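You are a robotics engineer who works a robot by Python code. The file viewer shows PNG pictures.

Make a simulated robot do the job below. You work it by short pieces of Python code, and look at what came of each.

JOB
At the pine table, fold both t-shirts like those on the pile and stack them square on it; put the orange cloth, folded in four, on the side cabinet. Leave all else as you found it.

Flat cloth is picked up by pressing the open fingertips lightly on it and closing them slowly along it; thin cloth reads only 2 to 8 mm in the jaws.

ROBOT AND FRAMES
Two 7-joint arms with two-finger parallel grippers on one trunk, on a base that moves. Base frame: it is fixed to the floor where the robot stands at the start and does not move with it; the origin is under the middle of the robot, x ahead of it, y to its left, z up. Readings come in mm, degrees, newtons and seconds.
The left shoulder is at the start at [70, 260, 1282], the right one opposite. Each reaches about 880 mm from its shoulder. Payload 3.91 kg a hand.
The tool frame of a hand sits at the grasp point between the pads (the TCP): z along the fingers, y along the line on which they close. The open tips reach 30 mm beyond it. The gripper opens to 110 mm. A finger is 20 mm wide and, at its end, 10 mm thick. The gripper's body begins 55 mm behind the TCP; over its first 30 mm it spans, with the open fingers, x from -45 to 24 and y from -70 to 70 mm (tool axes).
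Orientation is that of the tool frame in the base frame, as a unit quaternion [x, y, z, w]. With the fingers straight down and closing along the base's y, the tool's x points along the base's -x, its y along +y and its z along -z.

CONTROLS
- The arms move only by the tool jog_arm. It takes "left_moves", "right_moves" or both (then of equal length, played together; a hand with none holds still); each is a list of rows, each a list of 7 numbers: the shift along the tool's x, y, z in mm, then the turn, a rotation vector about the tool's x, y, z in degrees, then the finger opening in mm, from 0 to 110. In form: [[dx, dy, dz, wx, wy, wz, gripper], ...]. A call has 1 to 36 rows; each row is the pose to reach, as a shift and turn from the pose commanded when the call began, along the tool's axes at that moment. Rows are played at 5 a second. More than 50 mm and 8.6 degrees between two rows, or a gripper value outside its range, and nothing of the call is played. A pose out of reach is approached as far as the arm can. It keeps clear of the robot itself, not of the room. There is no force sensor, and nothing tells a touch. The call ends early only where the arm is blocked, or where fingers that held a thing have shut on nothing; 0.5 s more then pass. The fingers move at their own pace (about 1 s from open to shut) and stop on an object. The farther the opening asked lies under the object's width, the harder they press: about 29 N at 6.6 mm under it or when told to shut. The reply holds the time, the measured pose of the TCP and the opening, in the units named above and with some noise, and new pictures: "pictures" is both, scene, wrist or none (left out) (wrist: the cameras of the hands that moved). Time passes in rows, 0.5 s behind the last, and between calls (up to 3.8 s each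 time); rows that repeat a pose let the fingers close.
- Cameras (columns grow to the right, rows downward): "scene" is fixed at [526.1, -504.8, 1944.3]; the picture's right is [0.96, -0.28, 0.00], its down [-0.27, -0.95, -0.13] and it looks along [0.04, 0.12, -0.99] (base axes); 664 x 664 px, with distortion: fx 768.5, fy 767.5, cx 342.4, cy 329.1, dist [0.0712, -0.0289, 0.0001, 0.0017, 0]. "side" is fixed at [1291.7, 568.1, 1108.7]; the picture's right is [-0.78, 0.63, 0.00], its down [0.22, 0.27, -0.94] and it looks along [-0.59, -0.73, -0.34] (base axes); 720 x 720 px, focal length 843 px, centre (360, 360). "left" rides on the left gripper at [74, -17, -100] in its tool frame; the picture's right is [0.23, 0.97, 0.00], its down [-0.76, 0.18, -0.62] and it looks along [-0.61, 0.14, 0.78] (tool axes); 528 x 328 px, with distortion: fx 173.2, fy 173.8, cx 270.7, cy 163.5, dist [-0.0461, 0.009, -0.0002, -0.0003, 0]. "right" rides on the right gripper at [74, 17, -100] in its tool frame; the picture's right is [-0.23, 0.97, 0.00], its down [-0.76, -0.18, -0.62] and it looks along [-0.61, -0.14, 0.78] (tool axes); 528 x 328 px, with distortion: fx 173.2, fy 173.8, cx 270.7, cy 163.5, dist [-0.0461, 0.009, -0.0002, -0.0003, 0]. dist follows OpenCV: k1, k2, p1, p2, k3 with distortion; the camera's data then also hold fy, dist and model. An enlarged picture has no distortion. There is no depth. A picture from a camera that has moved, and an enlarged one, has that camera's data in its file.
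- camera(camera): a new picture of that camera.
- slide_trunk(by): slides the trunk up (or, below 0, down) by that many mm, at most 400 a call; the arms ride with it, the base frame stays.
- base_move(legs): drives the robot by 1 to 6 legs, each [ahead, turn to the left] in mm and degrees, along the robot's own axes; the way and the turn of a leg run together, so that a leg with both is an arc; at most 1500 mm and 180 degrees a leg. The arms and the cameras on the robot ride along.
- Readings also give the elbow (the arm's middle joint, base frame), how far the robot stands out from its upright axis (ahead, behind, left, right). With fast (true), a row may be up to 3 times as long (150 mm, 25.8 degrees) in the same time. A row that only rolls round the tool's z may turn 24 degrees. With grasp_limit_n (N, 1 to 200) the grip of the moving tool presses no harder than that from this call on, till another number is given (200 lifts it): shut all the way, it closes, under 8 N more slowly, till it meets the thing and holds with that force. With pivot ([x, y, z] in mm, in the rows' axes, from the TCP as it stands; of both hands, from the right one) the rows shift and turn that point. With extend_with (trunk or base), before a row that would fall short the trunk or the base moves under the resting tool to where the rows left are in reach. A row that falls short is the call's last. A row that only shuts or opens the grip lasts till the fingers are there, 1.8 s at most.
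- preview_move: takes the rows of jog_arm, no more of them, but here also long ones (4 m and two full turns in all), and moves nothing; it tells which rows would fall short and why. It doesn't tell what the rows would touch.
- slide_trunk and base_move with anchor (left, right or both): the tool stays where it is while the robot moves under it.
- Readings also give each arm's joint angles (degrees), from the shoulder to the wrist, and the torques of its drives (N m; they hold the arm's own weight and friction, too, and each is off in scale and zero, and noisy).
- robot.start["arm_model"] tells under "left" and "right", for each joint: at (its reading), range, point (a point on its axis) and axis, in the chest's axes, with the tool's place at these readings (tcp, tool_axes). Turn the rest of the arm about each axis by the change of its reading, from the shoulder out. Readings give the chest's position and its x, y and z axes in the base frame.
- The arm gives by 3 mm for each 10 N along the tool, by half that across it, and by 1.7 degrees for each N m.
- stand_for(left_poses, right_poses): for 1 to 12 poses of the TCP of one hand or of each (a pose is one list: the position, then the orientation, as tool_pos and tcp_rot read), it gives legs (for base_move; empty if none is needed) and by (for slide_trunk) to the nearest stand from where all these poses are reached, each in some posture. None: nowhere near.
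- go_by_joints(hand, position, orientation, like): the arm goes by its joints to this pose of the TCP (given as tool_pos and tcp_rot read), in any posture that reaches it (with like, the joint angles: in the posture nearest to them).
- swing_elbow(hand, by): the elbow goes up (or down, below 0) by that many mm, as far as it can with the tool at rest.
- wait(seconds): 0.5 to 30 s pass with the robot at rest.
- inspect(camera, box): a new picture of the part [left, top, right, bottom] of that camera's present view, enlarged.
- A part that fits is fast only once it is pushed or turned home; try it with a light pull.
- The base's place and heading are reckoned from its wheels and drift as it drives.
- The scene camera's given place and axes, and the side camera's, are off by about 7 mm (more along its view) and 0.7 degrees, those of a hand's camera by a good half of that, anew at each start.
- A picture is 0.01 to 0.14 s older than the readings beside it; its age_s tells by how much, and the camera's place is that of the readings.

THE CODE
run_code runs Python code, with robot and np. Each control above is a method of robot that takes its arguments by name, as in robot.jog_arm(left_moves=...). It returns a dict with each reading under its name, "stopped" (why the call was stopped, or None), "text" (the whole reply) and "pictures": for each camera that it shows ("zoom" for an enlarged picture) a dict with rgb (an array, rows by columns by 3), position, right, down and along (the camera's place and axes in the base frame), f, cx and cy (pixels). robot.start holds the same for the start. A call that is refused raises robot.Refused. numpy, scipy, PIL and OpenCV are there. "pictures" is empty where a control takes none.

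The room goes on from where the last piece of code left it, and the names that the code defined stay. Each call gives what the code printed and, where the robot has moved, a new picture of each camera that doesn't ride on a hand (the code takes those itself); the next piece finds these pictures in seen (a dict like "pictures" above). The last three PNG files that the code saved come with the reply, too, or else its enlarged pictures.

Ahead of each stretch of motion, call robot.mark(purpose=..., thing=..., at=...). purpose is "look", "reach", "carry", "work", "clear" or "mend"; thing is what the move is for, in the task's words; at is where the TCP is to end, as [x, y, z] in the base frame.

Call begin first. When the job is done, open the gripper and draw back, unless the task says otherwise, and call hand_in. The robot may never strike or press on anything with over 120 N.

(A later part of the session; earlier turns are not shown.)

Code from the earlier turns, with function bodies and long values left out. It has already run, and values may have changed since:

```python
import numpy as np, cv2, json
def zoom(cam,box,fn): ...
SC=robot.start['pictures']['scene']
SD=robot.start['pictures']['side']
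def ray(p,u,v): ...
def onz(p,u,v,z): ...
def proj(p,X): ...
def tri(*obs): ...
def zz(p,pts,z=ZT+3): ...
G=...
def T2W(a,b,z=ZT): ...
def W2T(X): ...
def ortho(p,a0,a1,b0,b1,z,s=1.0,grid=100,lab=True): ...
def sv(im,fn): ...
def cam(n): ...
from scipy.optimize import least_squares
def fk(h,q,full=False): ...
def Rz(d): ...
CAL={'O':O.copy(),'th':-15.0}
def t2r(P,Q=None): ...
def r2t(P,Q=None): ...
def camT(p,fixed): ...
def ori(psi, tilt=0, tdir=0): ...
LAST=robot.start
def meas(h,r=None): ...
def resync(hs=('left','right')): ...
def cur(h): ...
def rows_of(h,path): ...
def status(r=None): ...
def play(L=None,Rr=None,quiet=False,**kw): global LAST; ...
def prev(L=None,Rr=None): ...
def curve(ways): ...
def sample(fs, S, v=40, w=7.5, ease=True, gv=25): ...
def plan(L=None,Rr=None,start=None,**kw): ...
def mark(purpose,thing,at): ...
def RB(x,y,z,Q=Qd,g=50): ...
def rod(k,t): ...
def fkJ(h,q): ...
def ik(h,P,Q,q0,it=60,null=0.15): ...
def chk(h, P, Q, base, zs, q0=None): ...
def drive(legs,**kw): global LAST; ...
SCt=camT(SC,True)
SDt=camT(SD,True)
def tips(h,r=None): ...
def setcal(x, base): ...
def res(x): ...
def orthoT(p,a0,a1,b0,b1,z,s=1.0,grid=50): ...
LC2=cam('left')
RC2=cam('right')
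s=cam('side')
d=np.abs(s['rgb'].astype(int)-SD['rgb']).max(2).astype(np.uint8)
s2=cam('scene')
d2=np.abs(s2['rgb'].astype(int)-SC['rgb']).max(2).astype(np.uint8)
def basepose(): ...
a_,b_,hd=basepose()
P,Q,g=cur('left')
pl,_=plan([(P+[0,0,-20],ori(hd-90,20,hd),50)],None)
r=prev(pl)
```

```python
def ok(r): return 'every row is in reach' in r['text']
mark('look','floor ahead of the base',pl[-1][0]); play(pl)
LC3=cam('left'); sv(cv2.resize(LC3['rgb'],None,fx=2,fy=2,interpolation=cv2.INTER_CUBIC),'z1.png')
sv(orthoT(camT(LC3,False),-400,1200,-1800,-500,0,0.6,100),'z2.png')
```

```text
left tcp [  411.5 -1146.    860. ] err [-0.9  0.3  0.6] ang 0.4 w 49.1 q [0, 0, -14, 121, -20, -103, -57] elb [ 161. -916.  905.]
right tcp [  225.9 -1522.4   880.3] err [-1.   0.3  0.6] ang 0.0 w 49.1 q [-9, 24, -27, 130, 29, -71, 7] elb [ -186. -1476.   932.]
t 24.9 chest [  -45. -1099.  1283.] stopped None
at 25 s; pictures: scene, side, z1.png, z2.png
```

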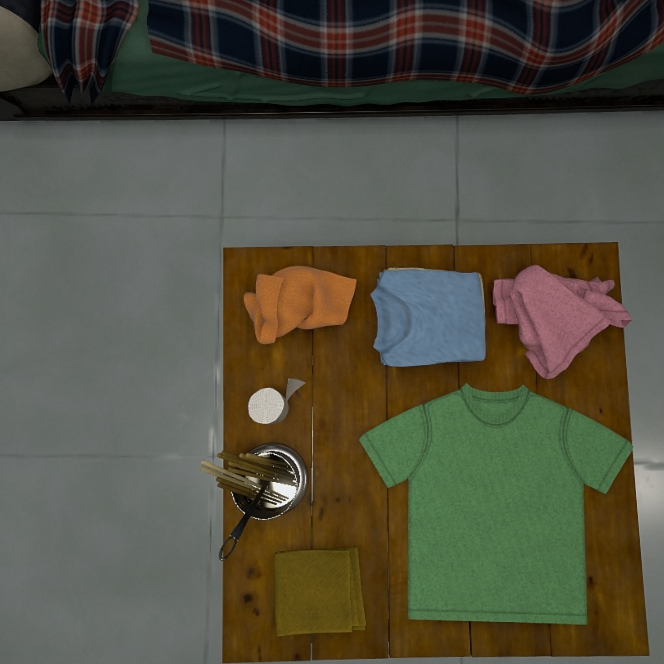

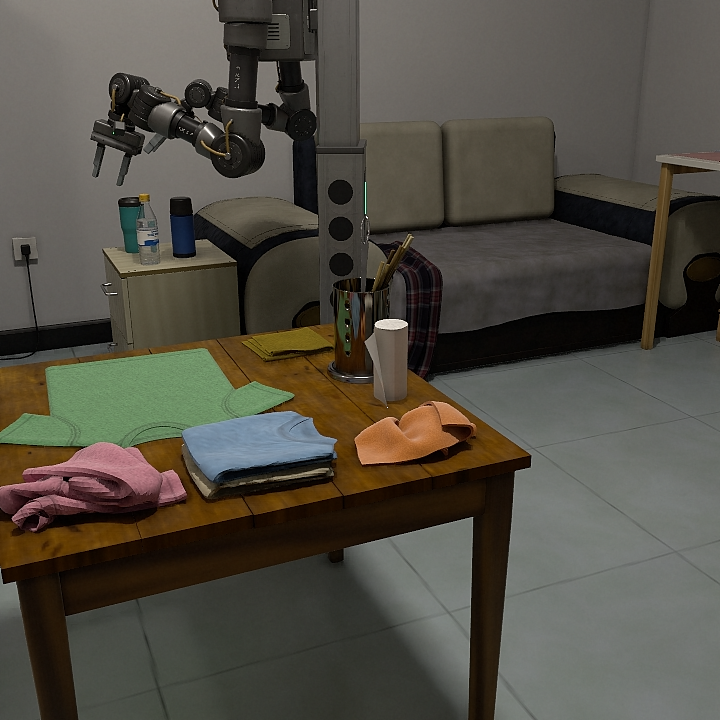

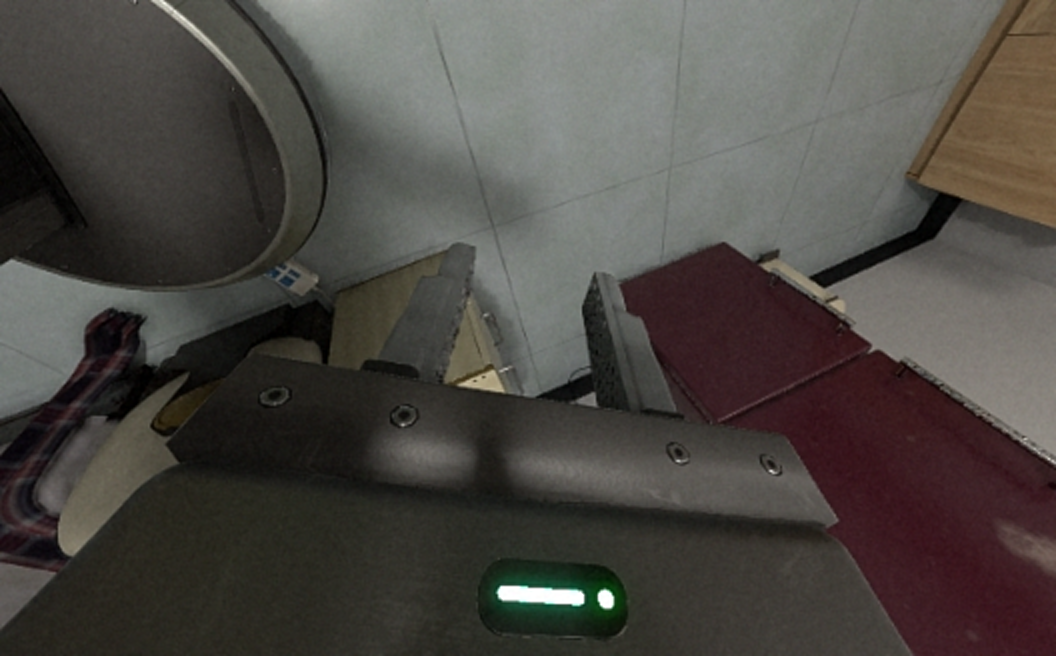

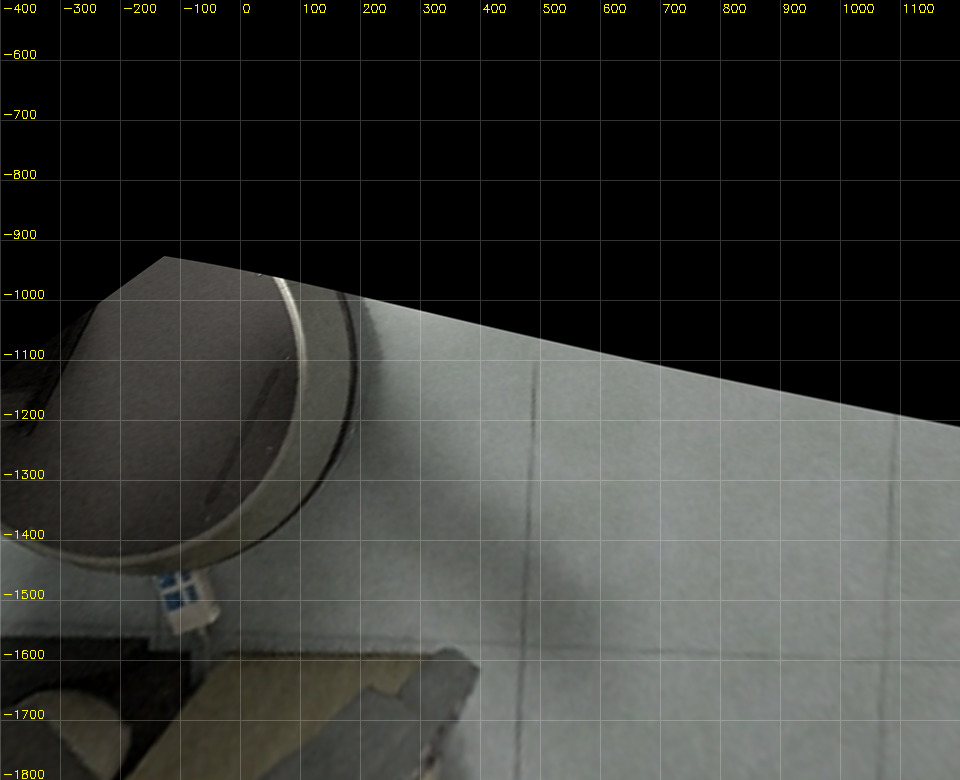

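```python
z1=zoom('left',[110,105,190,175],'z1.png')
z2=zoom('left',[0,0,220,200],'z2.png')
sv(orthoT(camT(z2,False),-450,350,-1750,-1000,20,1.2,50),'z3.png')
print(basepose())
```

```text
(np.float64(-45.43579702635793), np.float64(-1100.0240017210394), np.float64(-26.3043440662947))
at 25 s; pictures: z1.png, z2.png, z3.png
```

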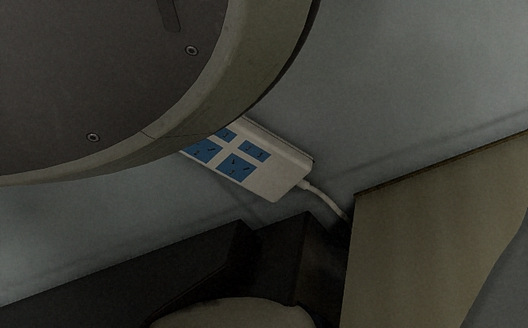

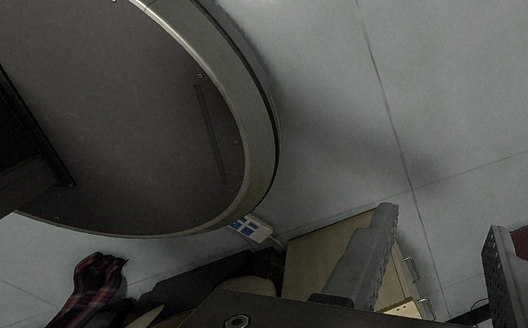

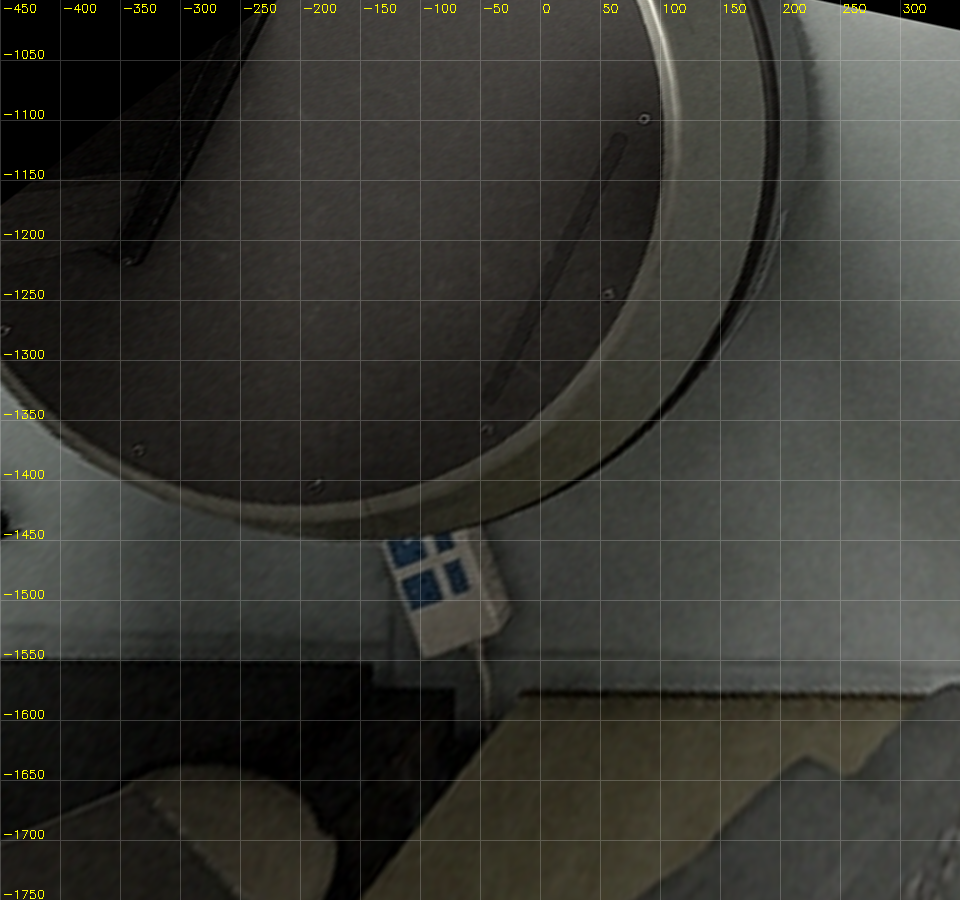

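```python
mark('mend','base clear of the power strip',(250,-1200,860))
r=drive([[-150,-17]])
LC4=cam('left'); z2=zoom('left',[60,40,260,200],'z2.png')
sv(orthoT(camT(z2,False),-450,350,-1750,-1000,20,1.2,50),'z3.png')
```

```text
base [ -169. -1017.     0.] -43.1043440662947 stands [480.0, 280.0, 320.0, 480.0] None
at 26 s; pictures: scene, side, z2.png, z3.png
```

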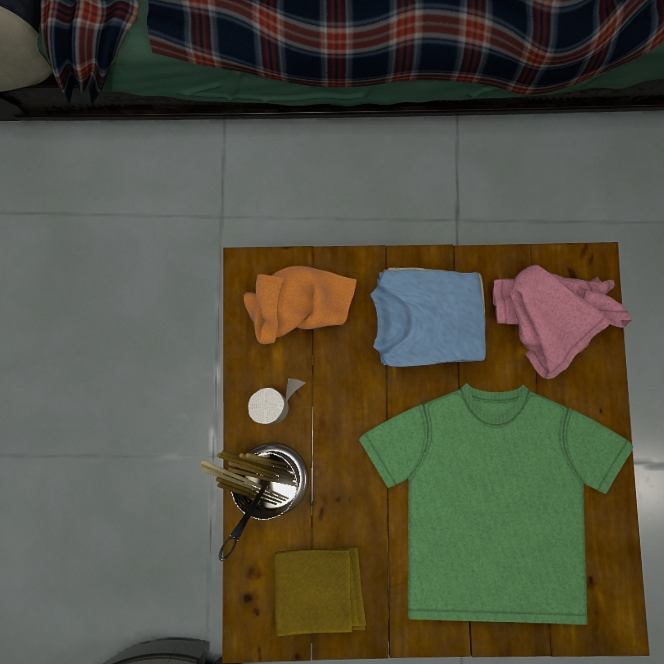

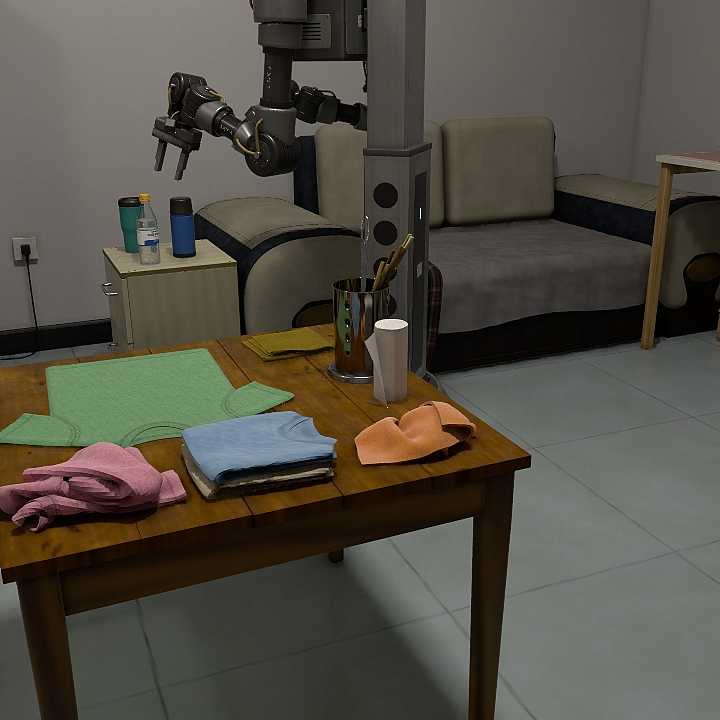

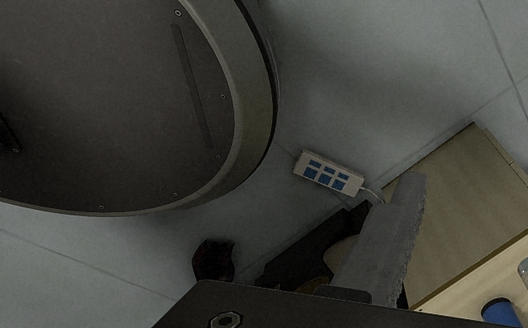

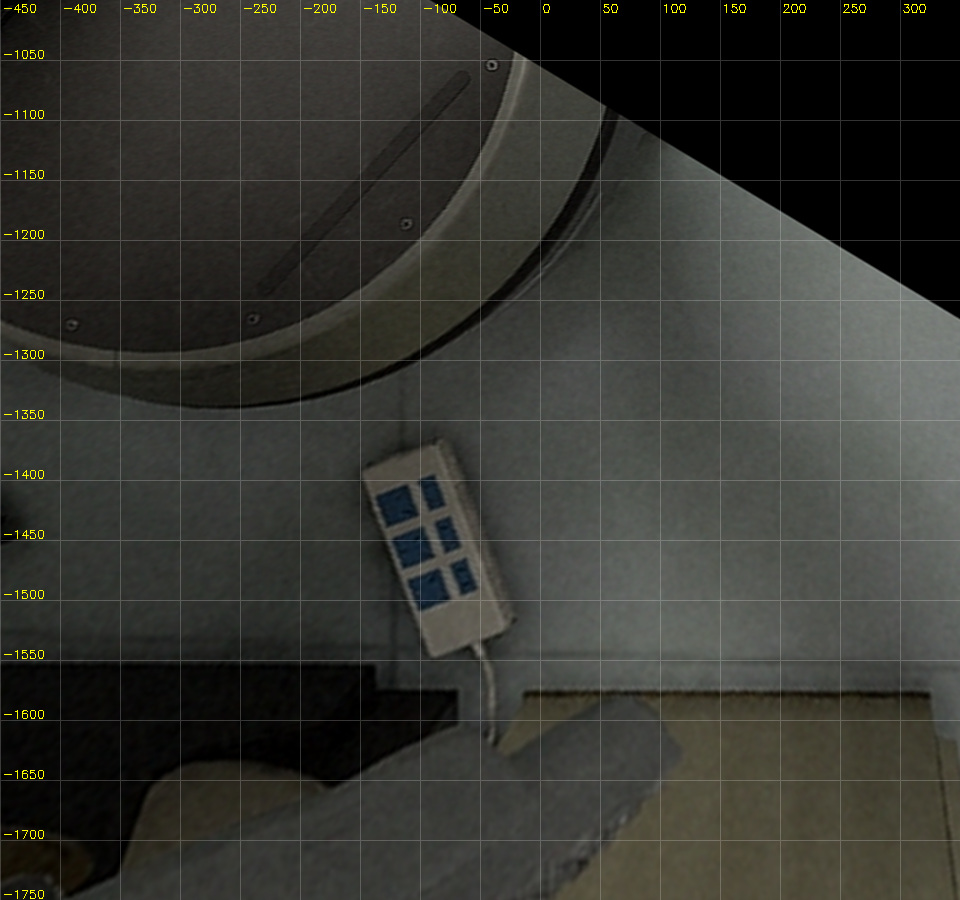

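```python
ims=[orthoT(camT(p,False),-400,2200,-1800,600,0,0.25,200) for p in (LC2,LC3)]+[orthoT(p,-400,2200,-1800,600,0,0.25,200) for p in (SCt,SDt)]
def simlegs(st,legs):
    a,b,h=st; out=[]
    for d,t in legs:
        for k in range(20):
            h+=t/40; a+=d/20*np.cos(np.radians(h)); b+=d/20*np.sin(np.radians(h)); h+=t/40; out.append((a,b,h))
    return np.array(out)
legs=[[0,36],[900,0],[850,98],[360,90]]
tr=simlegs(basepose(),legs); print(tr[19::20].round(0))
for im in ims:
    for a,b,h in tr[::4]: cv2.circle(im,(int((a+400)*.25),int((600-b)*.25)),70,(0,200,255),1)
sv(np.vstack([np.hstack(ims[:2]),np.hstack(ims[2:])]),'z1.png')
```

```text
[[ -169. -1017.    -7.]
 [  724. -1128.    -7.]
 [ 1282.  -627.    91.]
 [ 1050.  -401.   181.]]
at 26 s; pictures: z1.png
```

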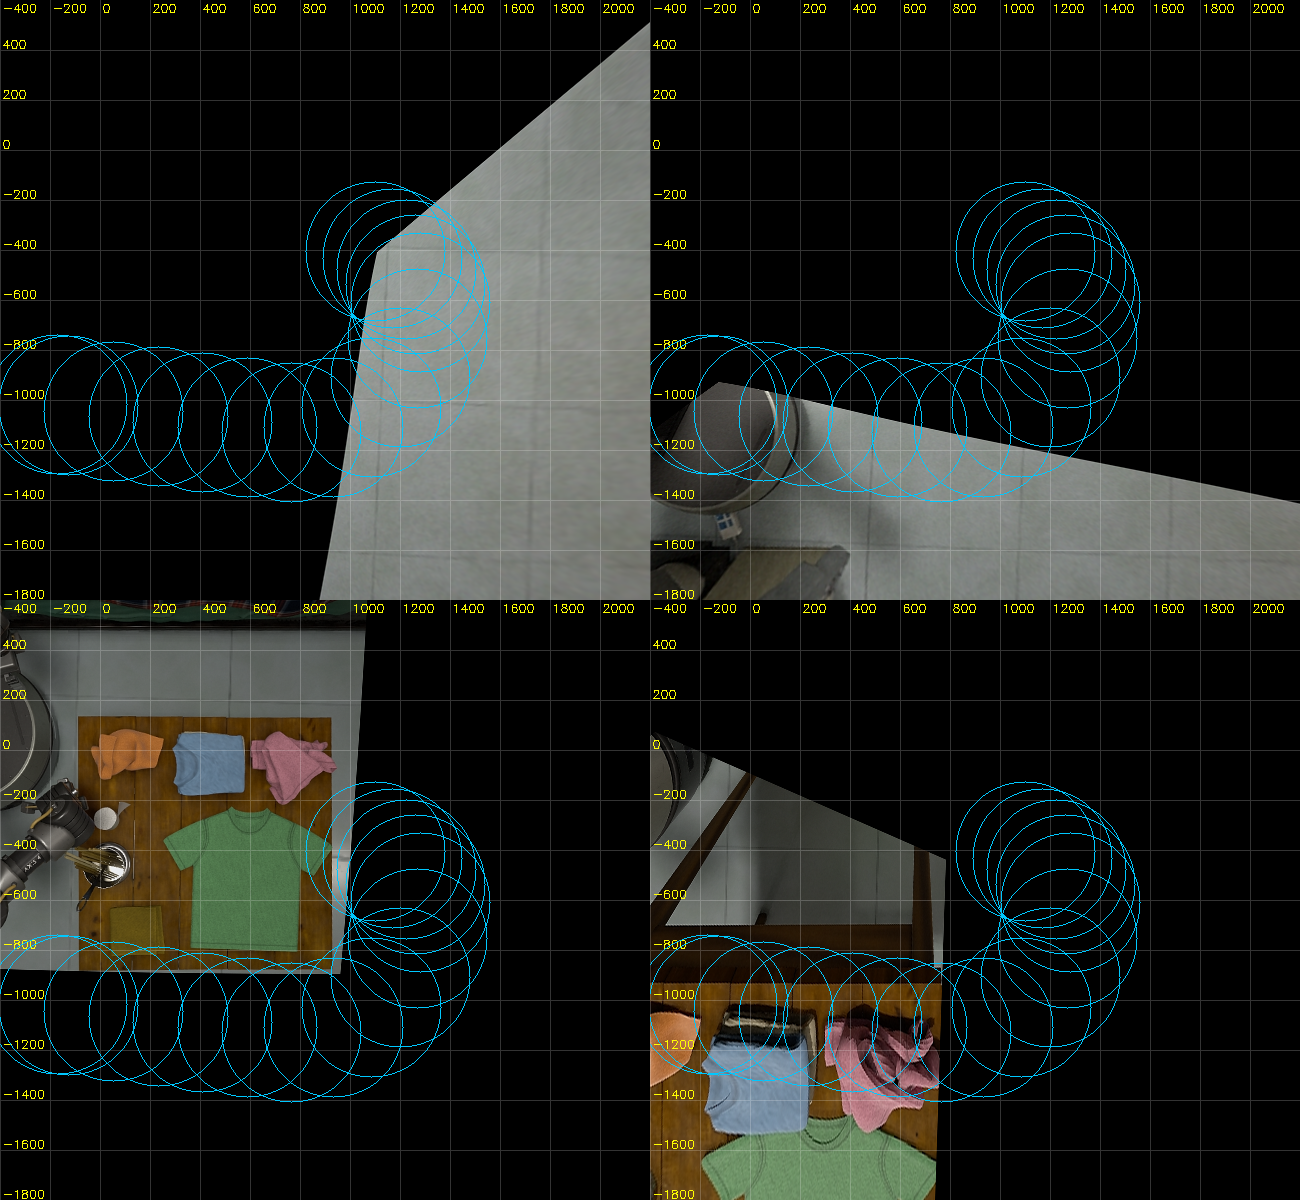

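```python
mark('reach','green t-shirt',(570,-480,860))
r=drive([[0,35],[900,0],[850,98],[360,90]])
status()
LC5=cam('left'); RC5=cam('right')
sv(cv2.resize(np.vstack([LC5['rgb'],RC5['rgb']]),None,fx=2,fy=2,interpolation=cv2.INTER_CUBIC),'z1.png')
```

```text
base [1094. -464.    0.] 172.8956559337053 stands [470.0, 280.0, 320.0, 480.0] None
left tcp [ 645.5 -569.7  859.5] err [0. 0. 0.] ang 0.0 w 49.1 q [0, 0, -14, 121, -20, -102, -57] elb [ 958. -706.  905.]
right tcp [ 699.3 -153.4  880.5] err [0. 0. 0.] ang 0.0 w 49.1 q [-9, 24, -27, 130, 29, -71, 7] elb [1104.  -63.  932.]
t 41.1 chest [1092. -465. 1283.] stopped None
at 41 s; pictures: scene, side, z1.png
```

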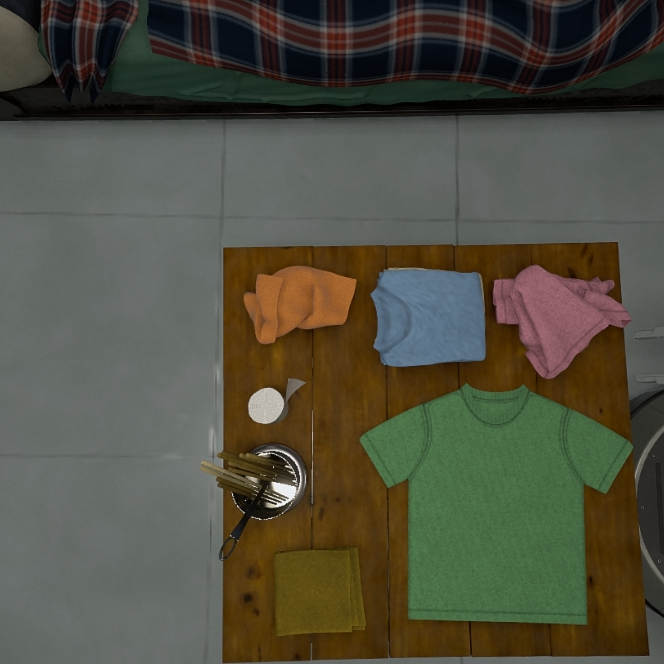

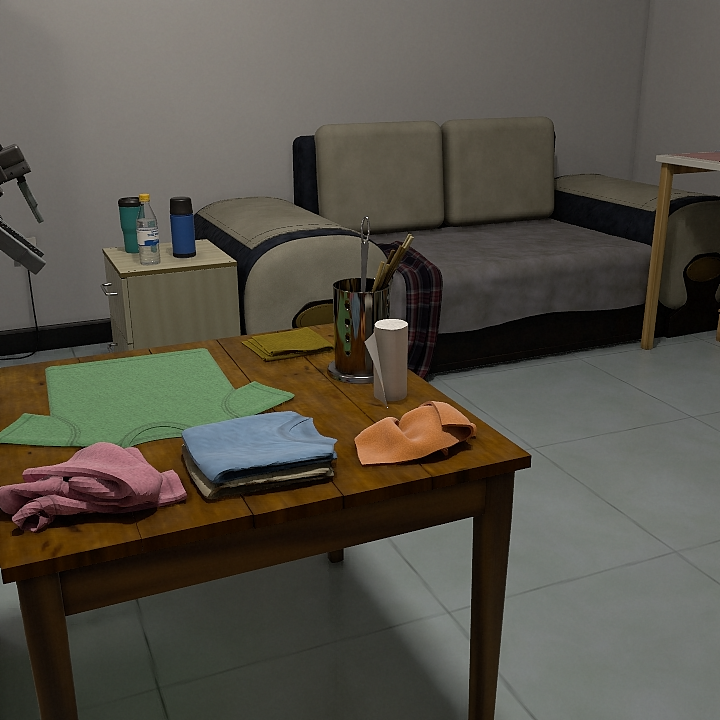

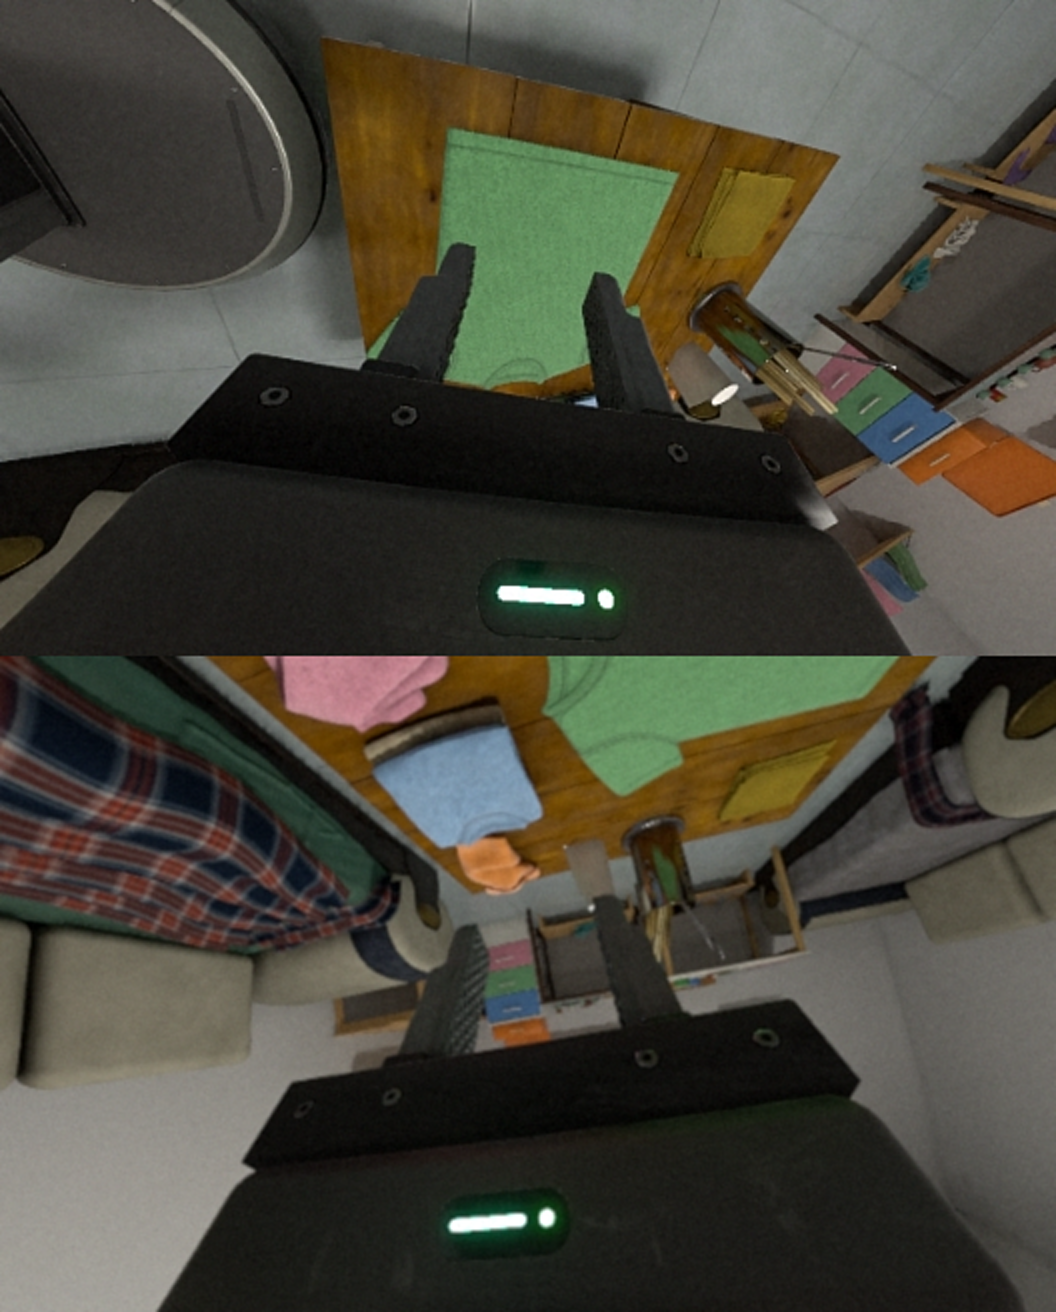

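```python
def fitcal(obs,x0=None,tipobs=(),free_z=False):
    base=np.array([*LAST['robot x, y, heading'][:2],0.])
    a,b,h=basepose(); hr=LAST['robot x, y, heading'][2]
    def setc(x):
        CAL['th']=hr-x[2]; CAL['O']=base-Rz(CAL['th'])@[x[0],x[1],0]+[0,0,x[3] if free_z else CAL['O'][2]]
    def res(x):
        setc(x); out=[]
        for p,uv,X in obs: out+=list(proj(camT(p,False),np.array(X,float))[0]-uv)
        for p,uv,Xr,w in tipobs: out+=list((proj(p,r2t(Xr))[0]-uv)*w)
        return out
    f=least_squares(res,[a,b,h]+([CAL['O'][2]] if free_z else []),x_scale=[10,10,1]+([10] if free_z else [])); setc(f.x); print(f.x.round(1),np.round(f.fun,1))
H=lambda u,v:np.array([u/2-.25,v/2-.25])
obs=[(LC5,H(324,38),(720,-720,560)),(LC5,H(839,155),(0,-722,560)),(LC5,H(448,128),(620,-668,563)),(LC5,H(679,173),(318,-658,563)),
     (RC5,H(624,796-656),(240,-354,563)),(RC5,H(682,763-656),(288,-438,563)),(RC5,H(544,713-656),(434,-257,563))]
fitcal(obs)
print(proj(SCt,r2t(tips('right')[0])),proj(SCt,r2t(tips('right')[1])))
zpile=camT(zoom('scene',[350,240,510,400],'z1.png'),True); zpile_s=camT(zoom('side',[160,370,360,530],'z2.png'),True)
print('collar N',tri((zpile,86,227),(zpile_s,639,324)),'collar S',tri((zpile,98,442),(zpile_s,550,245)))
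print('fold NE',tri((zpile,524,136),(zpile_s,188,468)),'fold SE',tri((zpile,556,495),(zpile_s,82,293)))
print('hem NW',tri((zpile,124,134),(zpile_s,637,378)))
z3=zoom('right',[170,0,300,130],'z3.png')
```

```text
[1067.5 -520.8  178.5] [ 0.   0.1  2.1 -1.   0.7 -0.3  0.8 -1.3 -1.1  0.2 -0.1 -1.2 -3.1 -0.9]
[[634.60314369 342.08812626]] [[636.13525289 384.133809  ]]
collar N (array([267. , -99.6, 593.5]), [2.0, 2.0]) collar S (array([ 269.8, -192. ,  589.9]), [1.6, 1.6])
fold NE (array([457.3, -61.9, 589.5]), [1.6, 1.6]) fold SE (array([ 462.3, -217.8,  592.9]), [0.2, 0.2])
hem NW (array([284.4, -59. , 592.1]), [2.1, 2.1])
at 41 s; pictures: z1.png, z2.png, z3.png
```

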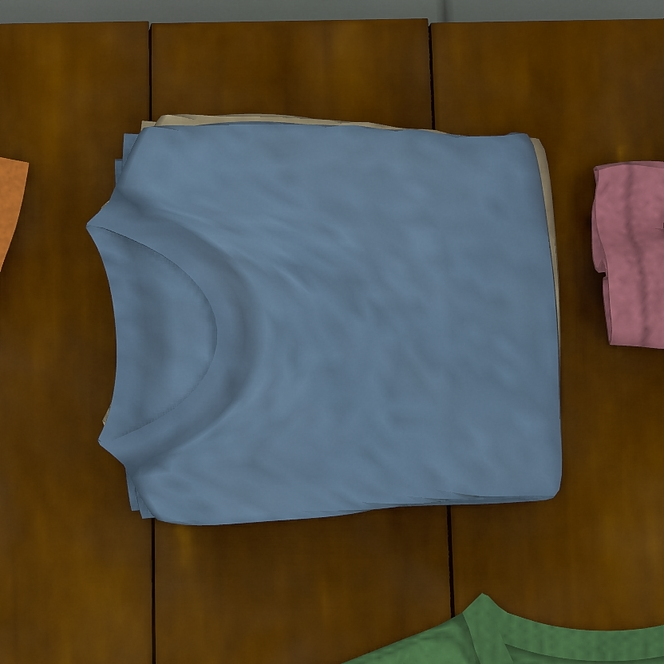

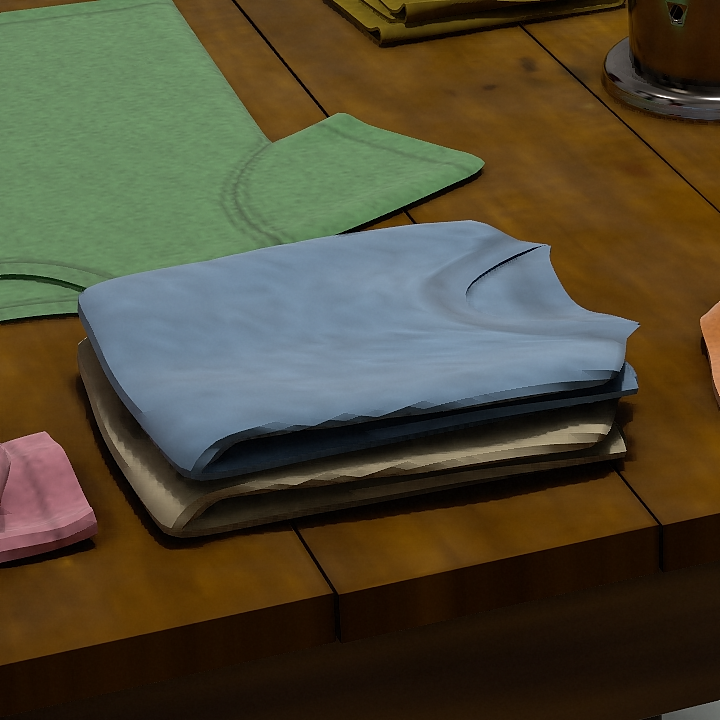

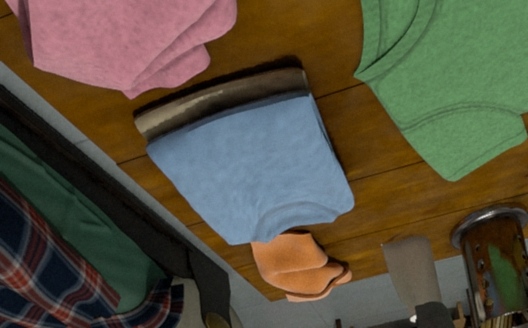

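```python
keys=[('left',(385,-640,590),ori(90)),('right',(398,-300,590),ori(270)),
('left',(320,-640,930),ori(90,30,180)),('right',(320,-300,930),ori(270,30,180)),
('left',(630,-640,590),ori(90,45,180)),('right',(630,-300,590),ori(270,45,180)),
('left',(410,-640,590),ori(90)),('right',(330,-380,590),ori(270)),
('left',(530,-640,590),ori(90,45,180)),('right',(610,-380,590),ori(270,45,180)),
('left',(555,-650,590),ori(180)),('left',(555,-290,600),ori(180)),
('right',(555,-460,590),ori(180)),('right',(450,-141,640),ori(270,30,180)),('right',(270,-141,840),ori(270,20,180)),
('right',(680,-150,600),ori(180)),('right',(230,-80,590),ori(180))]
for zs in (1100,1160,1220):
    print('zs',zs)
    for h,P,Q in keys:
        q,e,m,el=chk(h,P,Q,(900,-385,180),zs); print(' ',h,P,q.round(0),round(e,1),round(m))
```

```text
zs 1100
  left (385, -640, 590) [  16.   -0.   -1.   86.    1. -102.  -90.] 0.0 13
  right (398, -300, 590) [  19.   -7.  -25.   81.   11. -101.  -76.] 0.0 14
  left (320, -640, 930) [  38.    0.   -1.  118.    0. -115.  -89.] 51.1 0
  right (320, -300, 930) [  43.   -6.  -26.  110.    0. -115.  -64.] 41.4 0
  left (630, -640, 590) [-25.  36. -54. 123.  55. -39. -81.] 0.0 21
  right (630, -300, 590) [ -28.    2.  -52.  114.   60.  -31. -110.] 0.0 24
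  left (410, -640, 590) [  12.    0.   -2.   91.    2. -104.  -91.] 0.0 11
  right (330, -380, 590) [ 49. -11. -33.  32. -59. -70.  -2.] 0.0 12
  left (530, -640, 590) [ -6.  38. -58. 117.  47. -51. -67.] 0.0 27
  right (610, -380, 590) [  38.    5. -112.  106.  -32. -107.   54.] 0.0 8
  left (555, -650, 590) [  -9.    2.   -3.  116.    7. -107.   -3.] 0.0 8
  left (555, -290, 600) [  12.  -13.  -56.   86.   14. -104.   43.] 0.0 10
  right (555, -460, 590) [  11.  -10.  -54.   88.   13. -103.   42.] 0.0 12
  right (450, -141, 640) [ -3.   6.   2. 117. -46. -81. -42.] 0.0 27
  right (270, -141, 840) [  38.   -0.   -3.   98.    1. -115.  -89.] 2.0 0
  right (680, -150, 600) [ -23.   21.  -30.  131.   28. -102.    8.] 0.0 13
  right (230, -80, 590) [ 51.   6.  -1.  24. -20. -75.  15.] 0.0 22
zs 1160
  left (385, -640, 590) [ 22.   5.   4.  66. -59. -87. -37.] 0.0 25
  right (398, -300, 590) [ 28.  -3. -21.  59. -61. -81. -10.] 0.0 20
  left (320, -640, 930) [  31.    1.   -2.  116.    2. -115.  -90.] 9.5 0
  right (320, -300, 930) [  37.   -3.  -29.  109.    3. -115.  -63.] 3.8 0
  left (630, -640, 590) [-19.  36. -60. 110.  52. -34. -68.] 0.0 32
  right (630, -300, 590) [-23.   6. -55. 101.  57. -29. -93.] 0.0 27
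  left (410, -640, 590) [ 17.   2.   9.  74. -57. -91. -42.] 0.0 24
  right (330, -380, 590) [ 45. -14. -29.  24. -29. -67. -33.] 0.0 9
  left (530, -640, 590) [ -3.  37. -64. 105.  42. -44. -56.] 0.0 39
  right (610, -380, 590) [-17.  -4. -60.  90.  62. -28. -95.] 0.0 19
  left (555, -650, 590) [-10.   2.  -4. 105.  14. -95.  -9.] 0.0 20
  left (555, -290, 600) [ 11. -13. -50.  76.  -5. -93.  56.] 0.0 10
  right (555, -460, 590) [  9. -11. -48.  78.  -6. -92.  56.] 0.0 12
  right (450, -141, 640) [ 15.  39. -50. 108. -27. -66.  -5.] 0.0 36
  right (270, -141, 840) [  32.    0.   -3.   94.    3. -107.  -89.] 0.0 8
  right (680, -150, 600) [-27.  11. -19. 120.  22. -91.  -0.] 0.0 24
  right (230, -80, 590) [ 52.   2.   6.  10.   7. -61. -12.] 18.7 8
zs 1220
  left (385, -640, 590) [ 29.  14. -24.  50. -54. -62. -24.] 0.0 30
  right (398, -300, 590) [ 36.   1. -45.  42. -51. -58.  -4.] 0.0 24
  left (320, -640, 930) [  24.    2.   -4.  113.    5. -107.  -91.] 0.0 8
  right (320, -300, 930) [  32.    0.  -33.  106.    4. -107.  -61.] 0.0 8
  left (630, -640, 590) [-15.  33. -64.  95.  48. -28. -57.] 0.0 36
  right (630, -300, 590) [-17.   7. -60.  86.  54. -26. -78.] 0.0 30
  left (410, -640, 590) [ 23.  13. -17.  58. -55. -67. -25.] 0.0 29
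  right (330, -380, 590) [ 43. -20. -18.  11.   2. -54. -65.] 18.3 3
  left (530, -640, 590) [ -1.  33. -66.  90.  38. -36. -48.] 0.0 46
  right (610, -380, 590) [-10.  -2. -67.  74.  60. -28. -76.] 0.0 21
  left (555, -650, 590) [ -5.   6.   4.  90. -51. -82.  47.] 0.0 29
  left (555, -290, 600) [ 20. -13. -54.  57. -39. -76.  93.] 0.0 10
  right (555, -460, 590) [ 19. -10. -54.  59. -40. -74.  93.] 0.0 13
  right (450, -141, 640) [ 14.  36. -57.  97.  -8. -58. -19.] 0.0 47
  right (270, -141, 840) [ 28.  -1.  -1.  89.  -4. -98. -85.] 0.0 17
  right (680, -150, 600) [-25.   9.  -6. 107. -36. -80.  44.] 0.0 32
  right (230, -80, 590) [ 47.   2.   7.  10.   6. -54. -11.] 49.1 8
at 41 s; pictures: none, as the robot has not moved
```

```python
legs=[[40,-45],[146,0],[40,47]]
print(simlegs(basepose(),legs)[19::20].round(0))
mark('reach','green t-shirt',(395,-470,760))
r=drive(legs)
def trunk(by,**kw):
    global LAST
    r=robot.slide_trunk(by=by,**kw); LAST=r; resync(); return r
trunk(-105); status()
LC6=cam('left'); RC6=cam('right')
sv(cv2.resize(np.vstack([LC6['rgb'],RC6['rgb']]),None,fx=2,fy=2,interpolation=cv2.INTER_CUBIC),'z1.png')
```

```text
[[1032. -505.  134.]
 [ 931. -399.  134.]
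 [ 896. -384.  181.]]
base [ 894. -390.    0.] 179.50554630335685 stands [470.0, 280.0, 320.0, 470.0] None
left tcp [ 463.3 -542.3  755.4] err [0. 0. 0.] ang 0.0 w 49.1 q [0, 0, -14, 121, -20, -103, -57] elb [ 789. -640.  800.]
right tcp [ 467.5 -123.2  776.6] err [0. 0. 0.] ang 0.0 w 49.1 q [-9, 24, -27, 130, 30, -71, 6] elb [858.  12. 826.]
t 48.7 chest [ 895. -386. 1178.] stopped None
at 49 s; pictures: scene, side, z1.png
```

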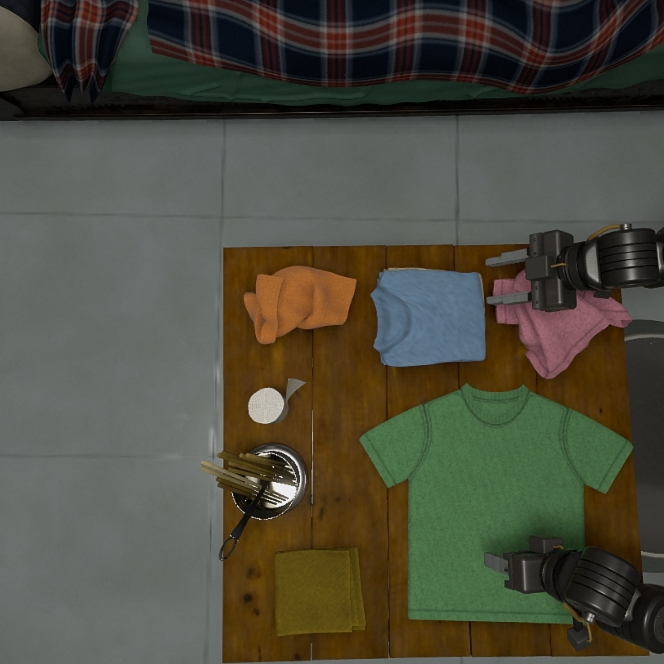

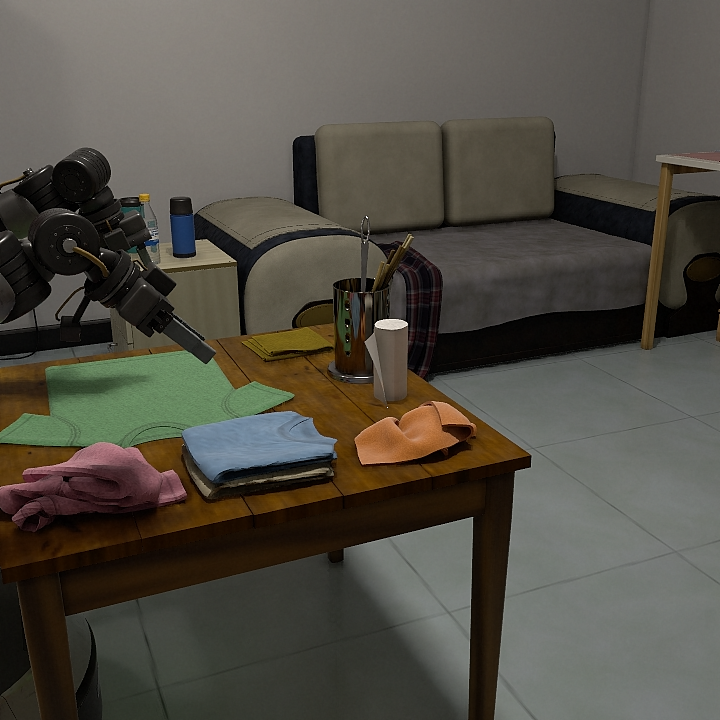

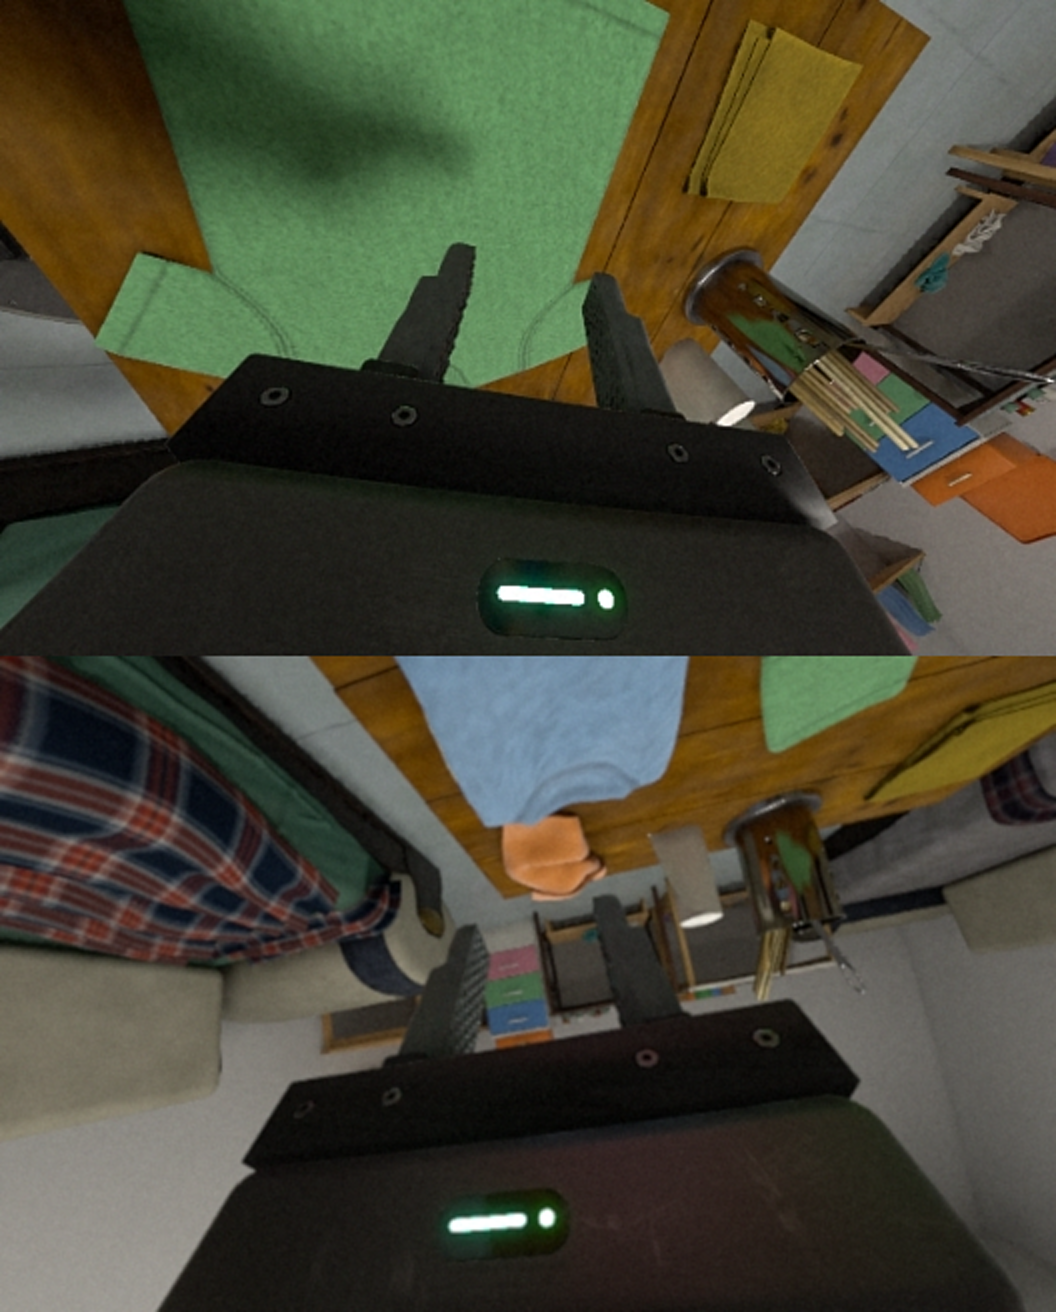

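```python
obs=[(LC6,H(669,13),(318,-658,563)),(LC6,H(929,38),(0,-722,560)),(LC6,H(139,252),(667,-453,563)),(LC6,H(95,343),(721,-373,563)),(LC6,H(213,273),(630,-436,563)),(RC6,H(772,752-656),(240,-354,563)),(RC6,H(905,690-656),(288,-438,563))]
fitcal(obs)
def fing(h,r=None):
    r=r or LAST; P,Q=meas(h,r); w=r[h+'_gripper_width']
    return [np.array([r2t(P+Q@[x,s*(w/2+y),30]) for x,y in ((-10,0),(10,0),(10,10),(-10,10))]) for s in (-1,1)]
def zoomT(camn,X,half,fn=None,draw=True):
    fixed=camn in('scene','side'); p0={'scene':SCt,'side':SDt}[camn] if fixed else camT(cam(camn),False)
    u,v=proj(p0,np.array(X,float))[0]; Wd,Hh=p0['rgb'].shape[1],p0['rgb'].shape[0]
    u=np.clip(u,half,Wd-half); v=np.clip(v,half,Hh-half)
    p=camT(robot.inspect(camera=camn,box=[int(u-half),int(v-half),int(u+half),int(v+half)])['pictures']['zoom'],fixed)
    im=p['rgb'].copy()
    if draw:
        for h in ('left','right'):
            for F in fing(h): cv2.polylines(im,[np.round(proj(p,F)*8).astype(np.int32)],True,(255,0,0),1,cv2.LINE_AA,3)
    if fn: sv(im,fn)
    return p,im
p1,i1=zoomT('scene',cur('right')[0],55); p2,i2=zoomT('scene',cur('left')[0],55)
p3,i3=zoomT('side',cur('right')[0],60); p4,i4=zoomT('side',cur('left')[0],60)
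sv(np.hstack([i1,i2]),'z1.png'); sv(np.hstack([i3,i4]),'z2.png')
```

```text
[ 888.9 -382.4  180. ] [-0.2  0.3  0.9  0.4  0.3 -0.6  0.9 -0.4  1.3 -0.3 -0.2 -1.3 -1.  -4.3]
at 49 s; pictures: z1.png, z2.png
```

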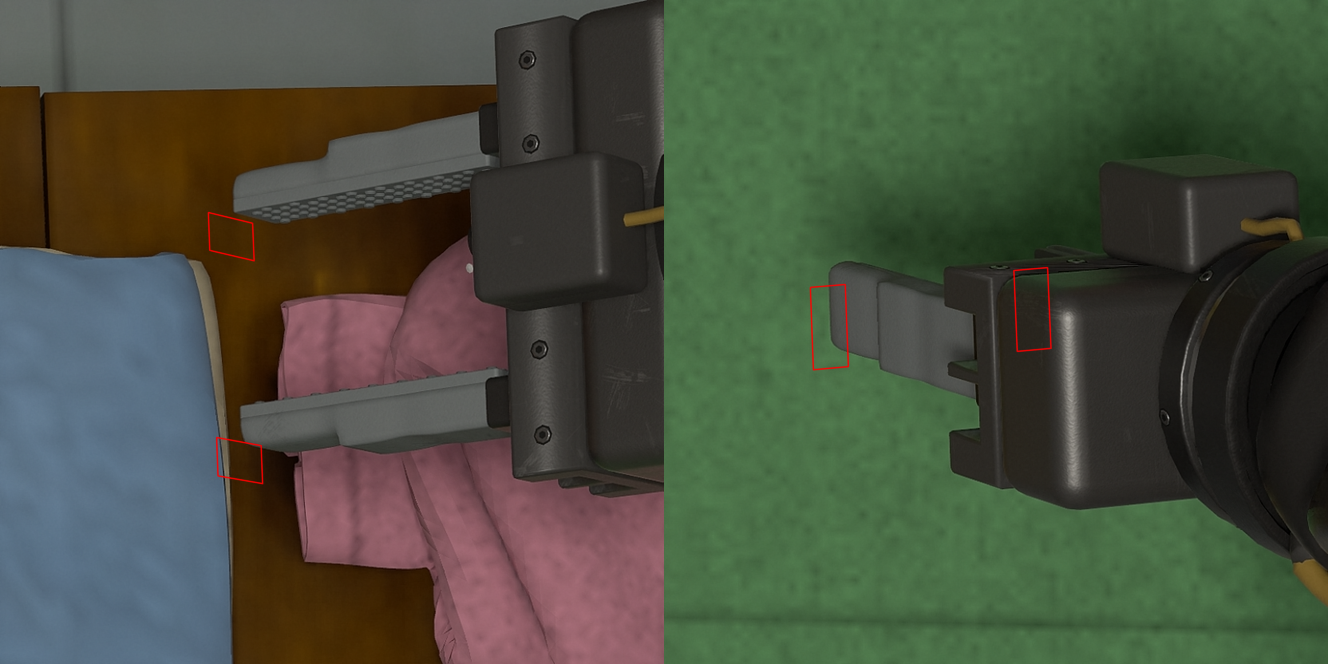

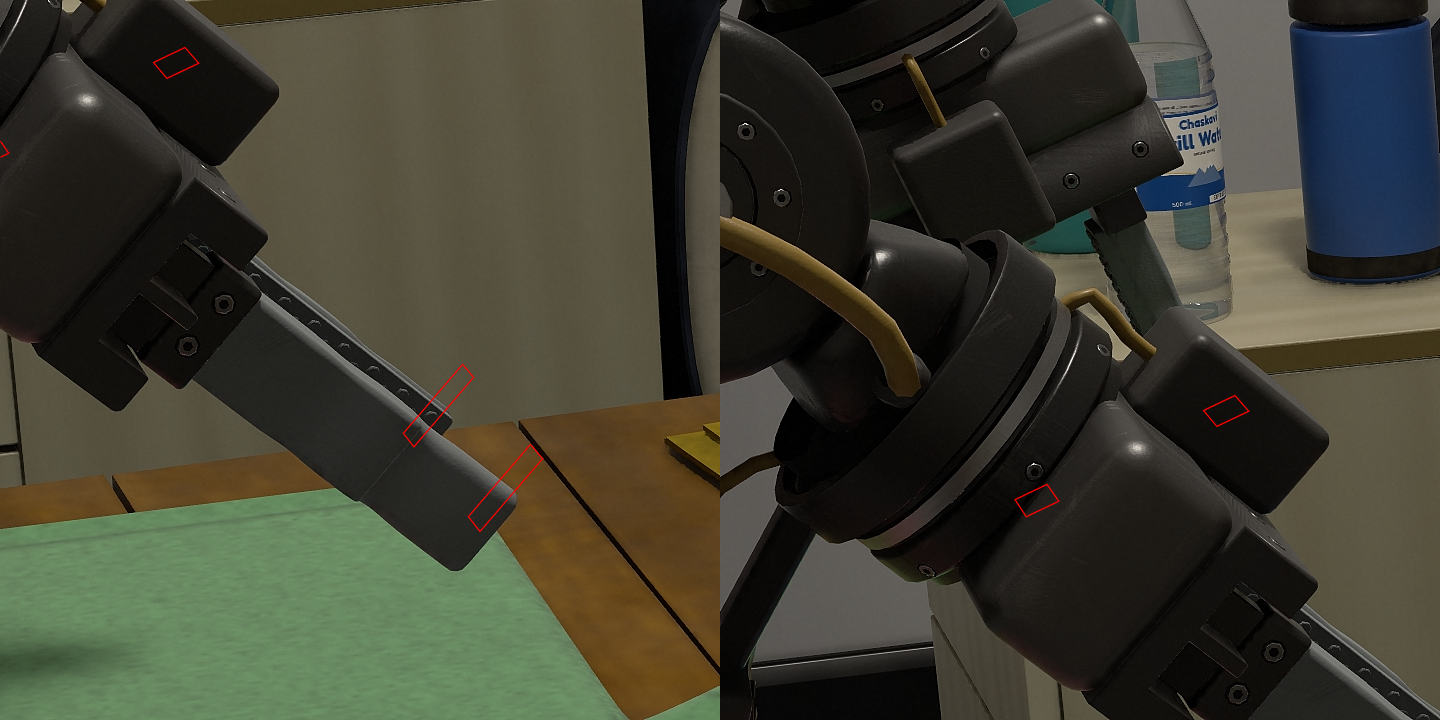

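```python
FR=fing('right'); FL=fing('left')
tipobs=[]
def addtip(p,F,off,w):
    c=F.mean(0); tipobs.append((p,proj(p,c)[0]+off,t2r(c),w))
addtip(p1,FR[0],(24,-41),.3); addtip(p1,FR[1],(24,-34),.3)
k=int(np.argmin([F.mean(0)[0] for F in FL])); addtip(p2,FL[k],(19,-24),.3)
k=int(np.argmax([F.mean(0)[1] for F in FR])); addtip(p3,FR[k],(-23,43),.3)
fitcal([],tipobs=tipobs,free_z=True); print(CAL)
fitcal(obs[:5],tipobs=tipobs,free_z=True); print(CAL)
GT=W2T(G); print(GT.round(0))
```

```text
[ 895.5 -375.1  179.8    4.6] [ 0.   3.5 -0.2  1.   0.1 -4.6 -0.2 -1.4]
{'O': array([500.73345897, -43.30874439,   4.56356211]), 'th': np.float64(-18.87457467862899)}
[ 893.7 -377.8  179.8    3.7] [ 5.4 -4.1  7.  -3.3  1.8 -2.6  2.1 -1.4  3.2 -2.  -1.8  6.6 -2.   4.2
 -1.5 -0.8  1.4 -4.3]
{'O': array([503.57276482, -40.95826748,   3.6963786 ]), 'th': np.float64(-18.90163239187177)}
[[ 435. -258.  563.]
 [ 536. -261.  563.]
 [ 358. -293.  563.]
 [ 613. -303.  563.]
 [ 241. -354.  563.]
 [ 721. -373.  563.]
 [ 291. -439.  563.]
 [ 669. -453.  563.]
 [ 326. -424.  563.]
 [ 631. -436.  563.]
 [ 318. -658.  563.]
 [ 622. -670.  563.]]
at 49 s; pictures: none, as the robot has not moved
```

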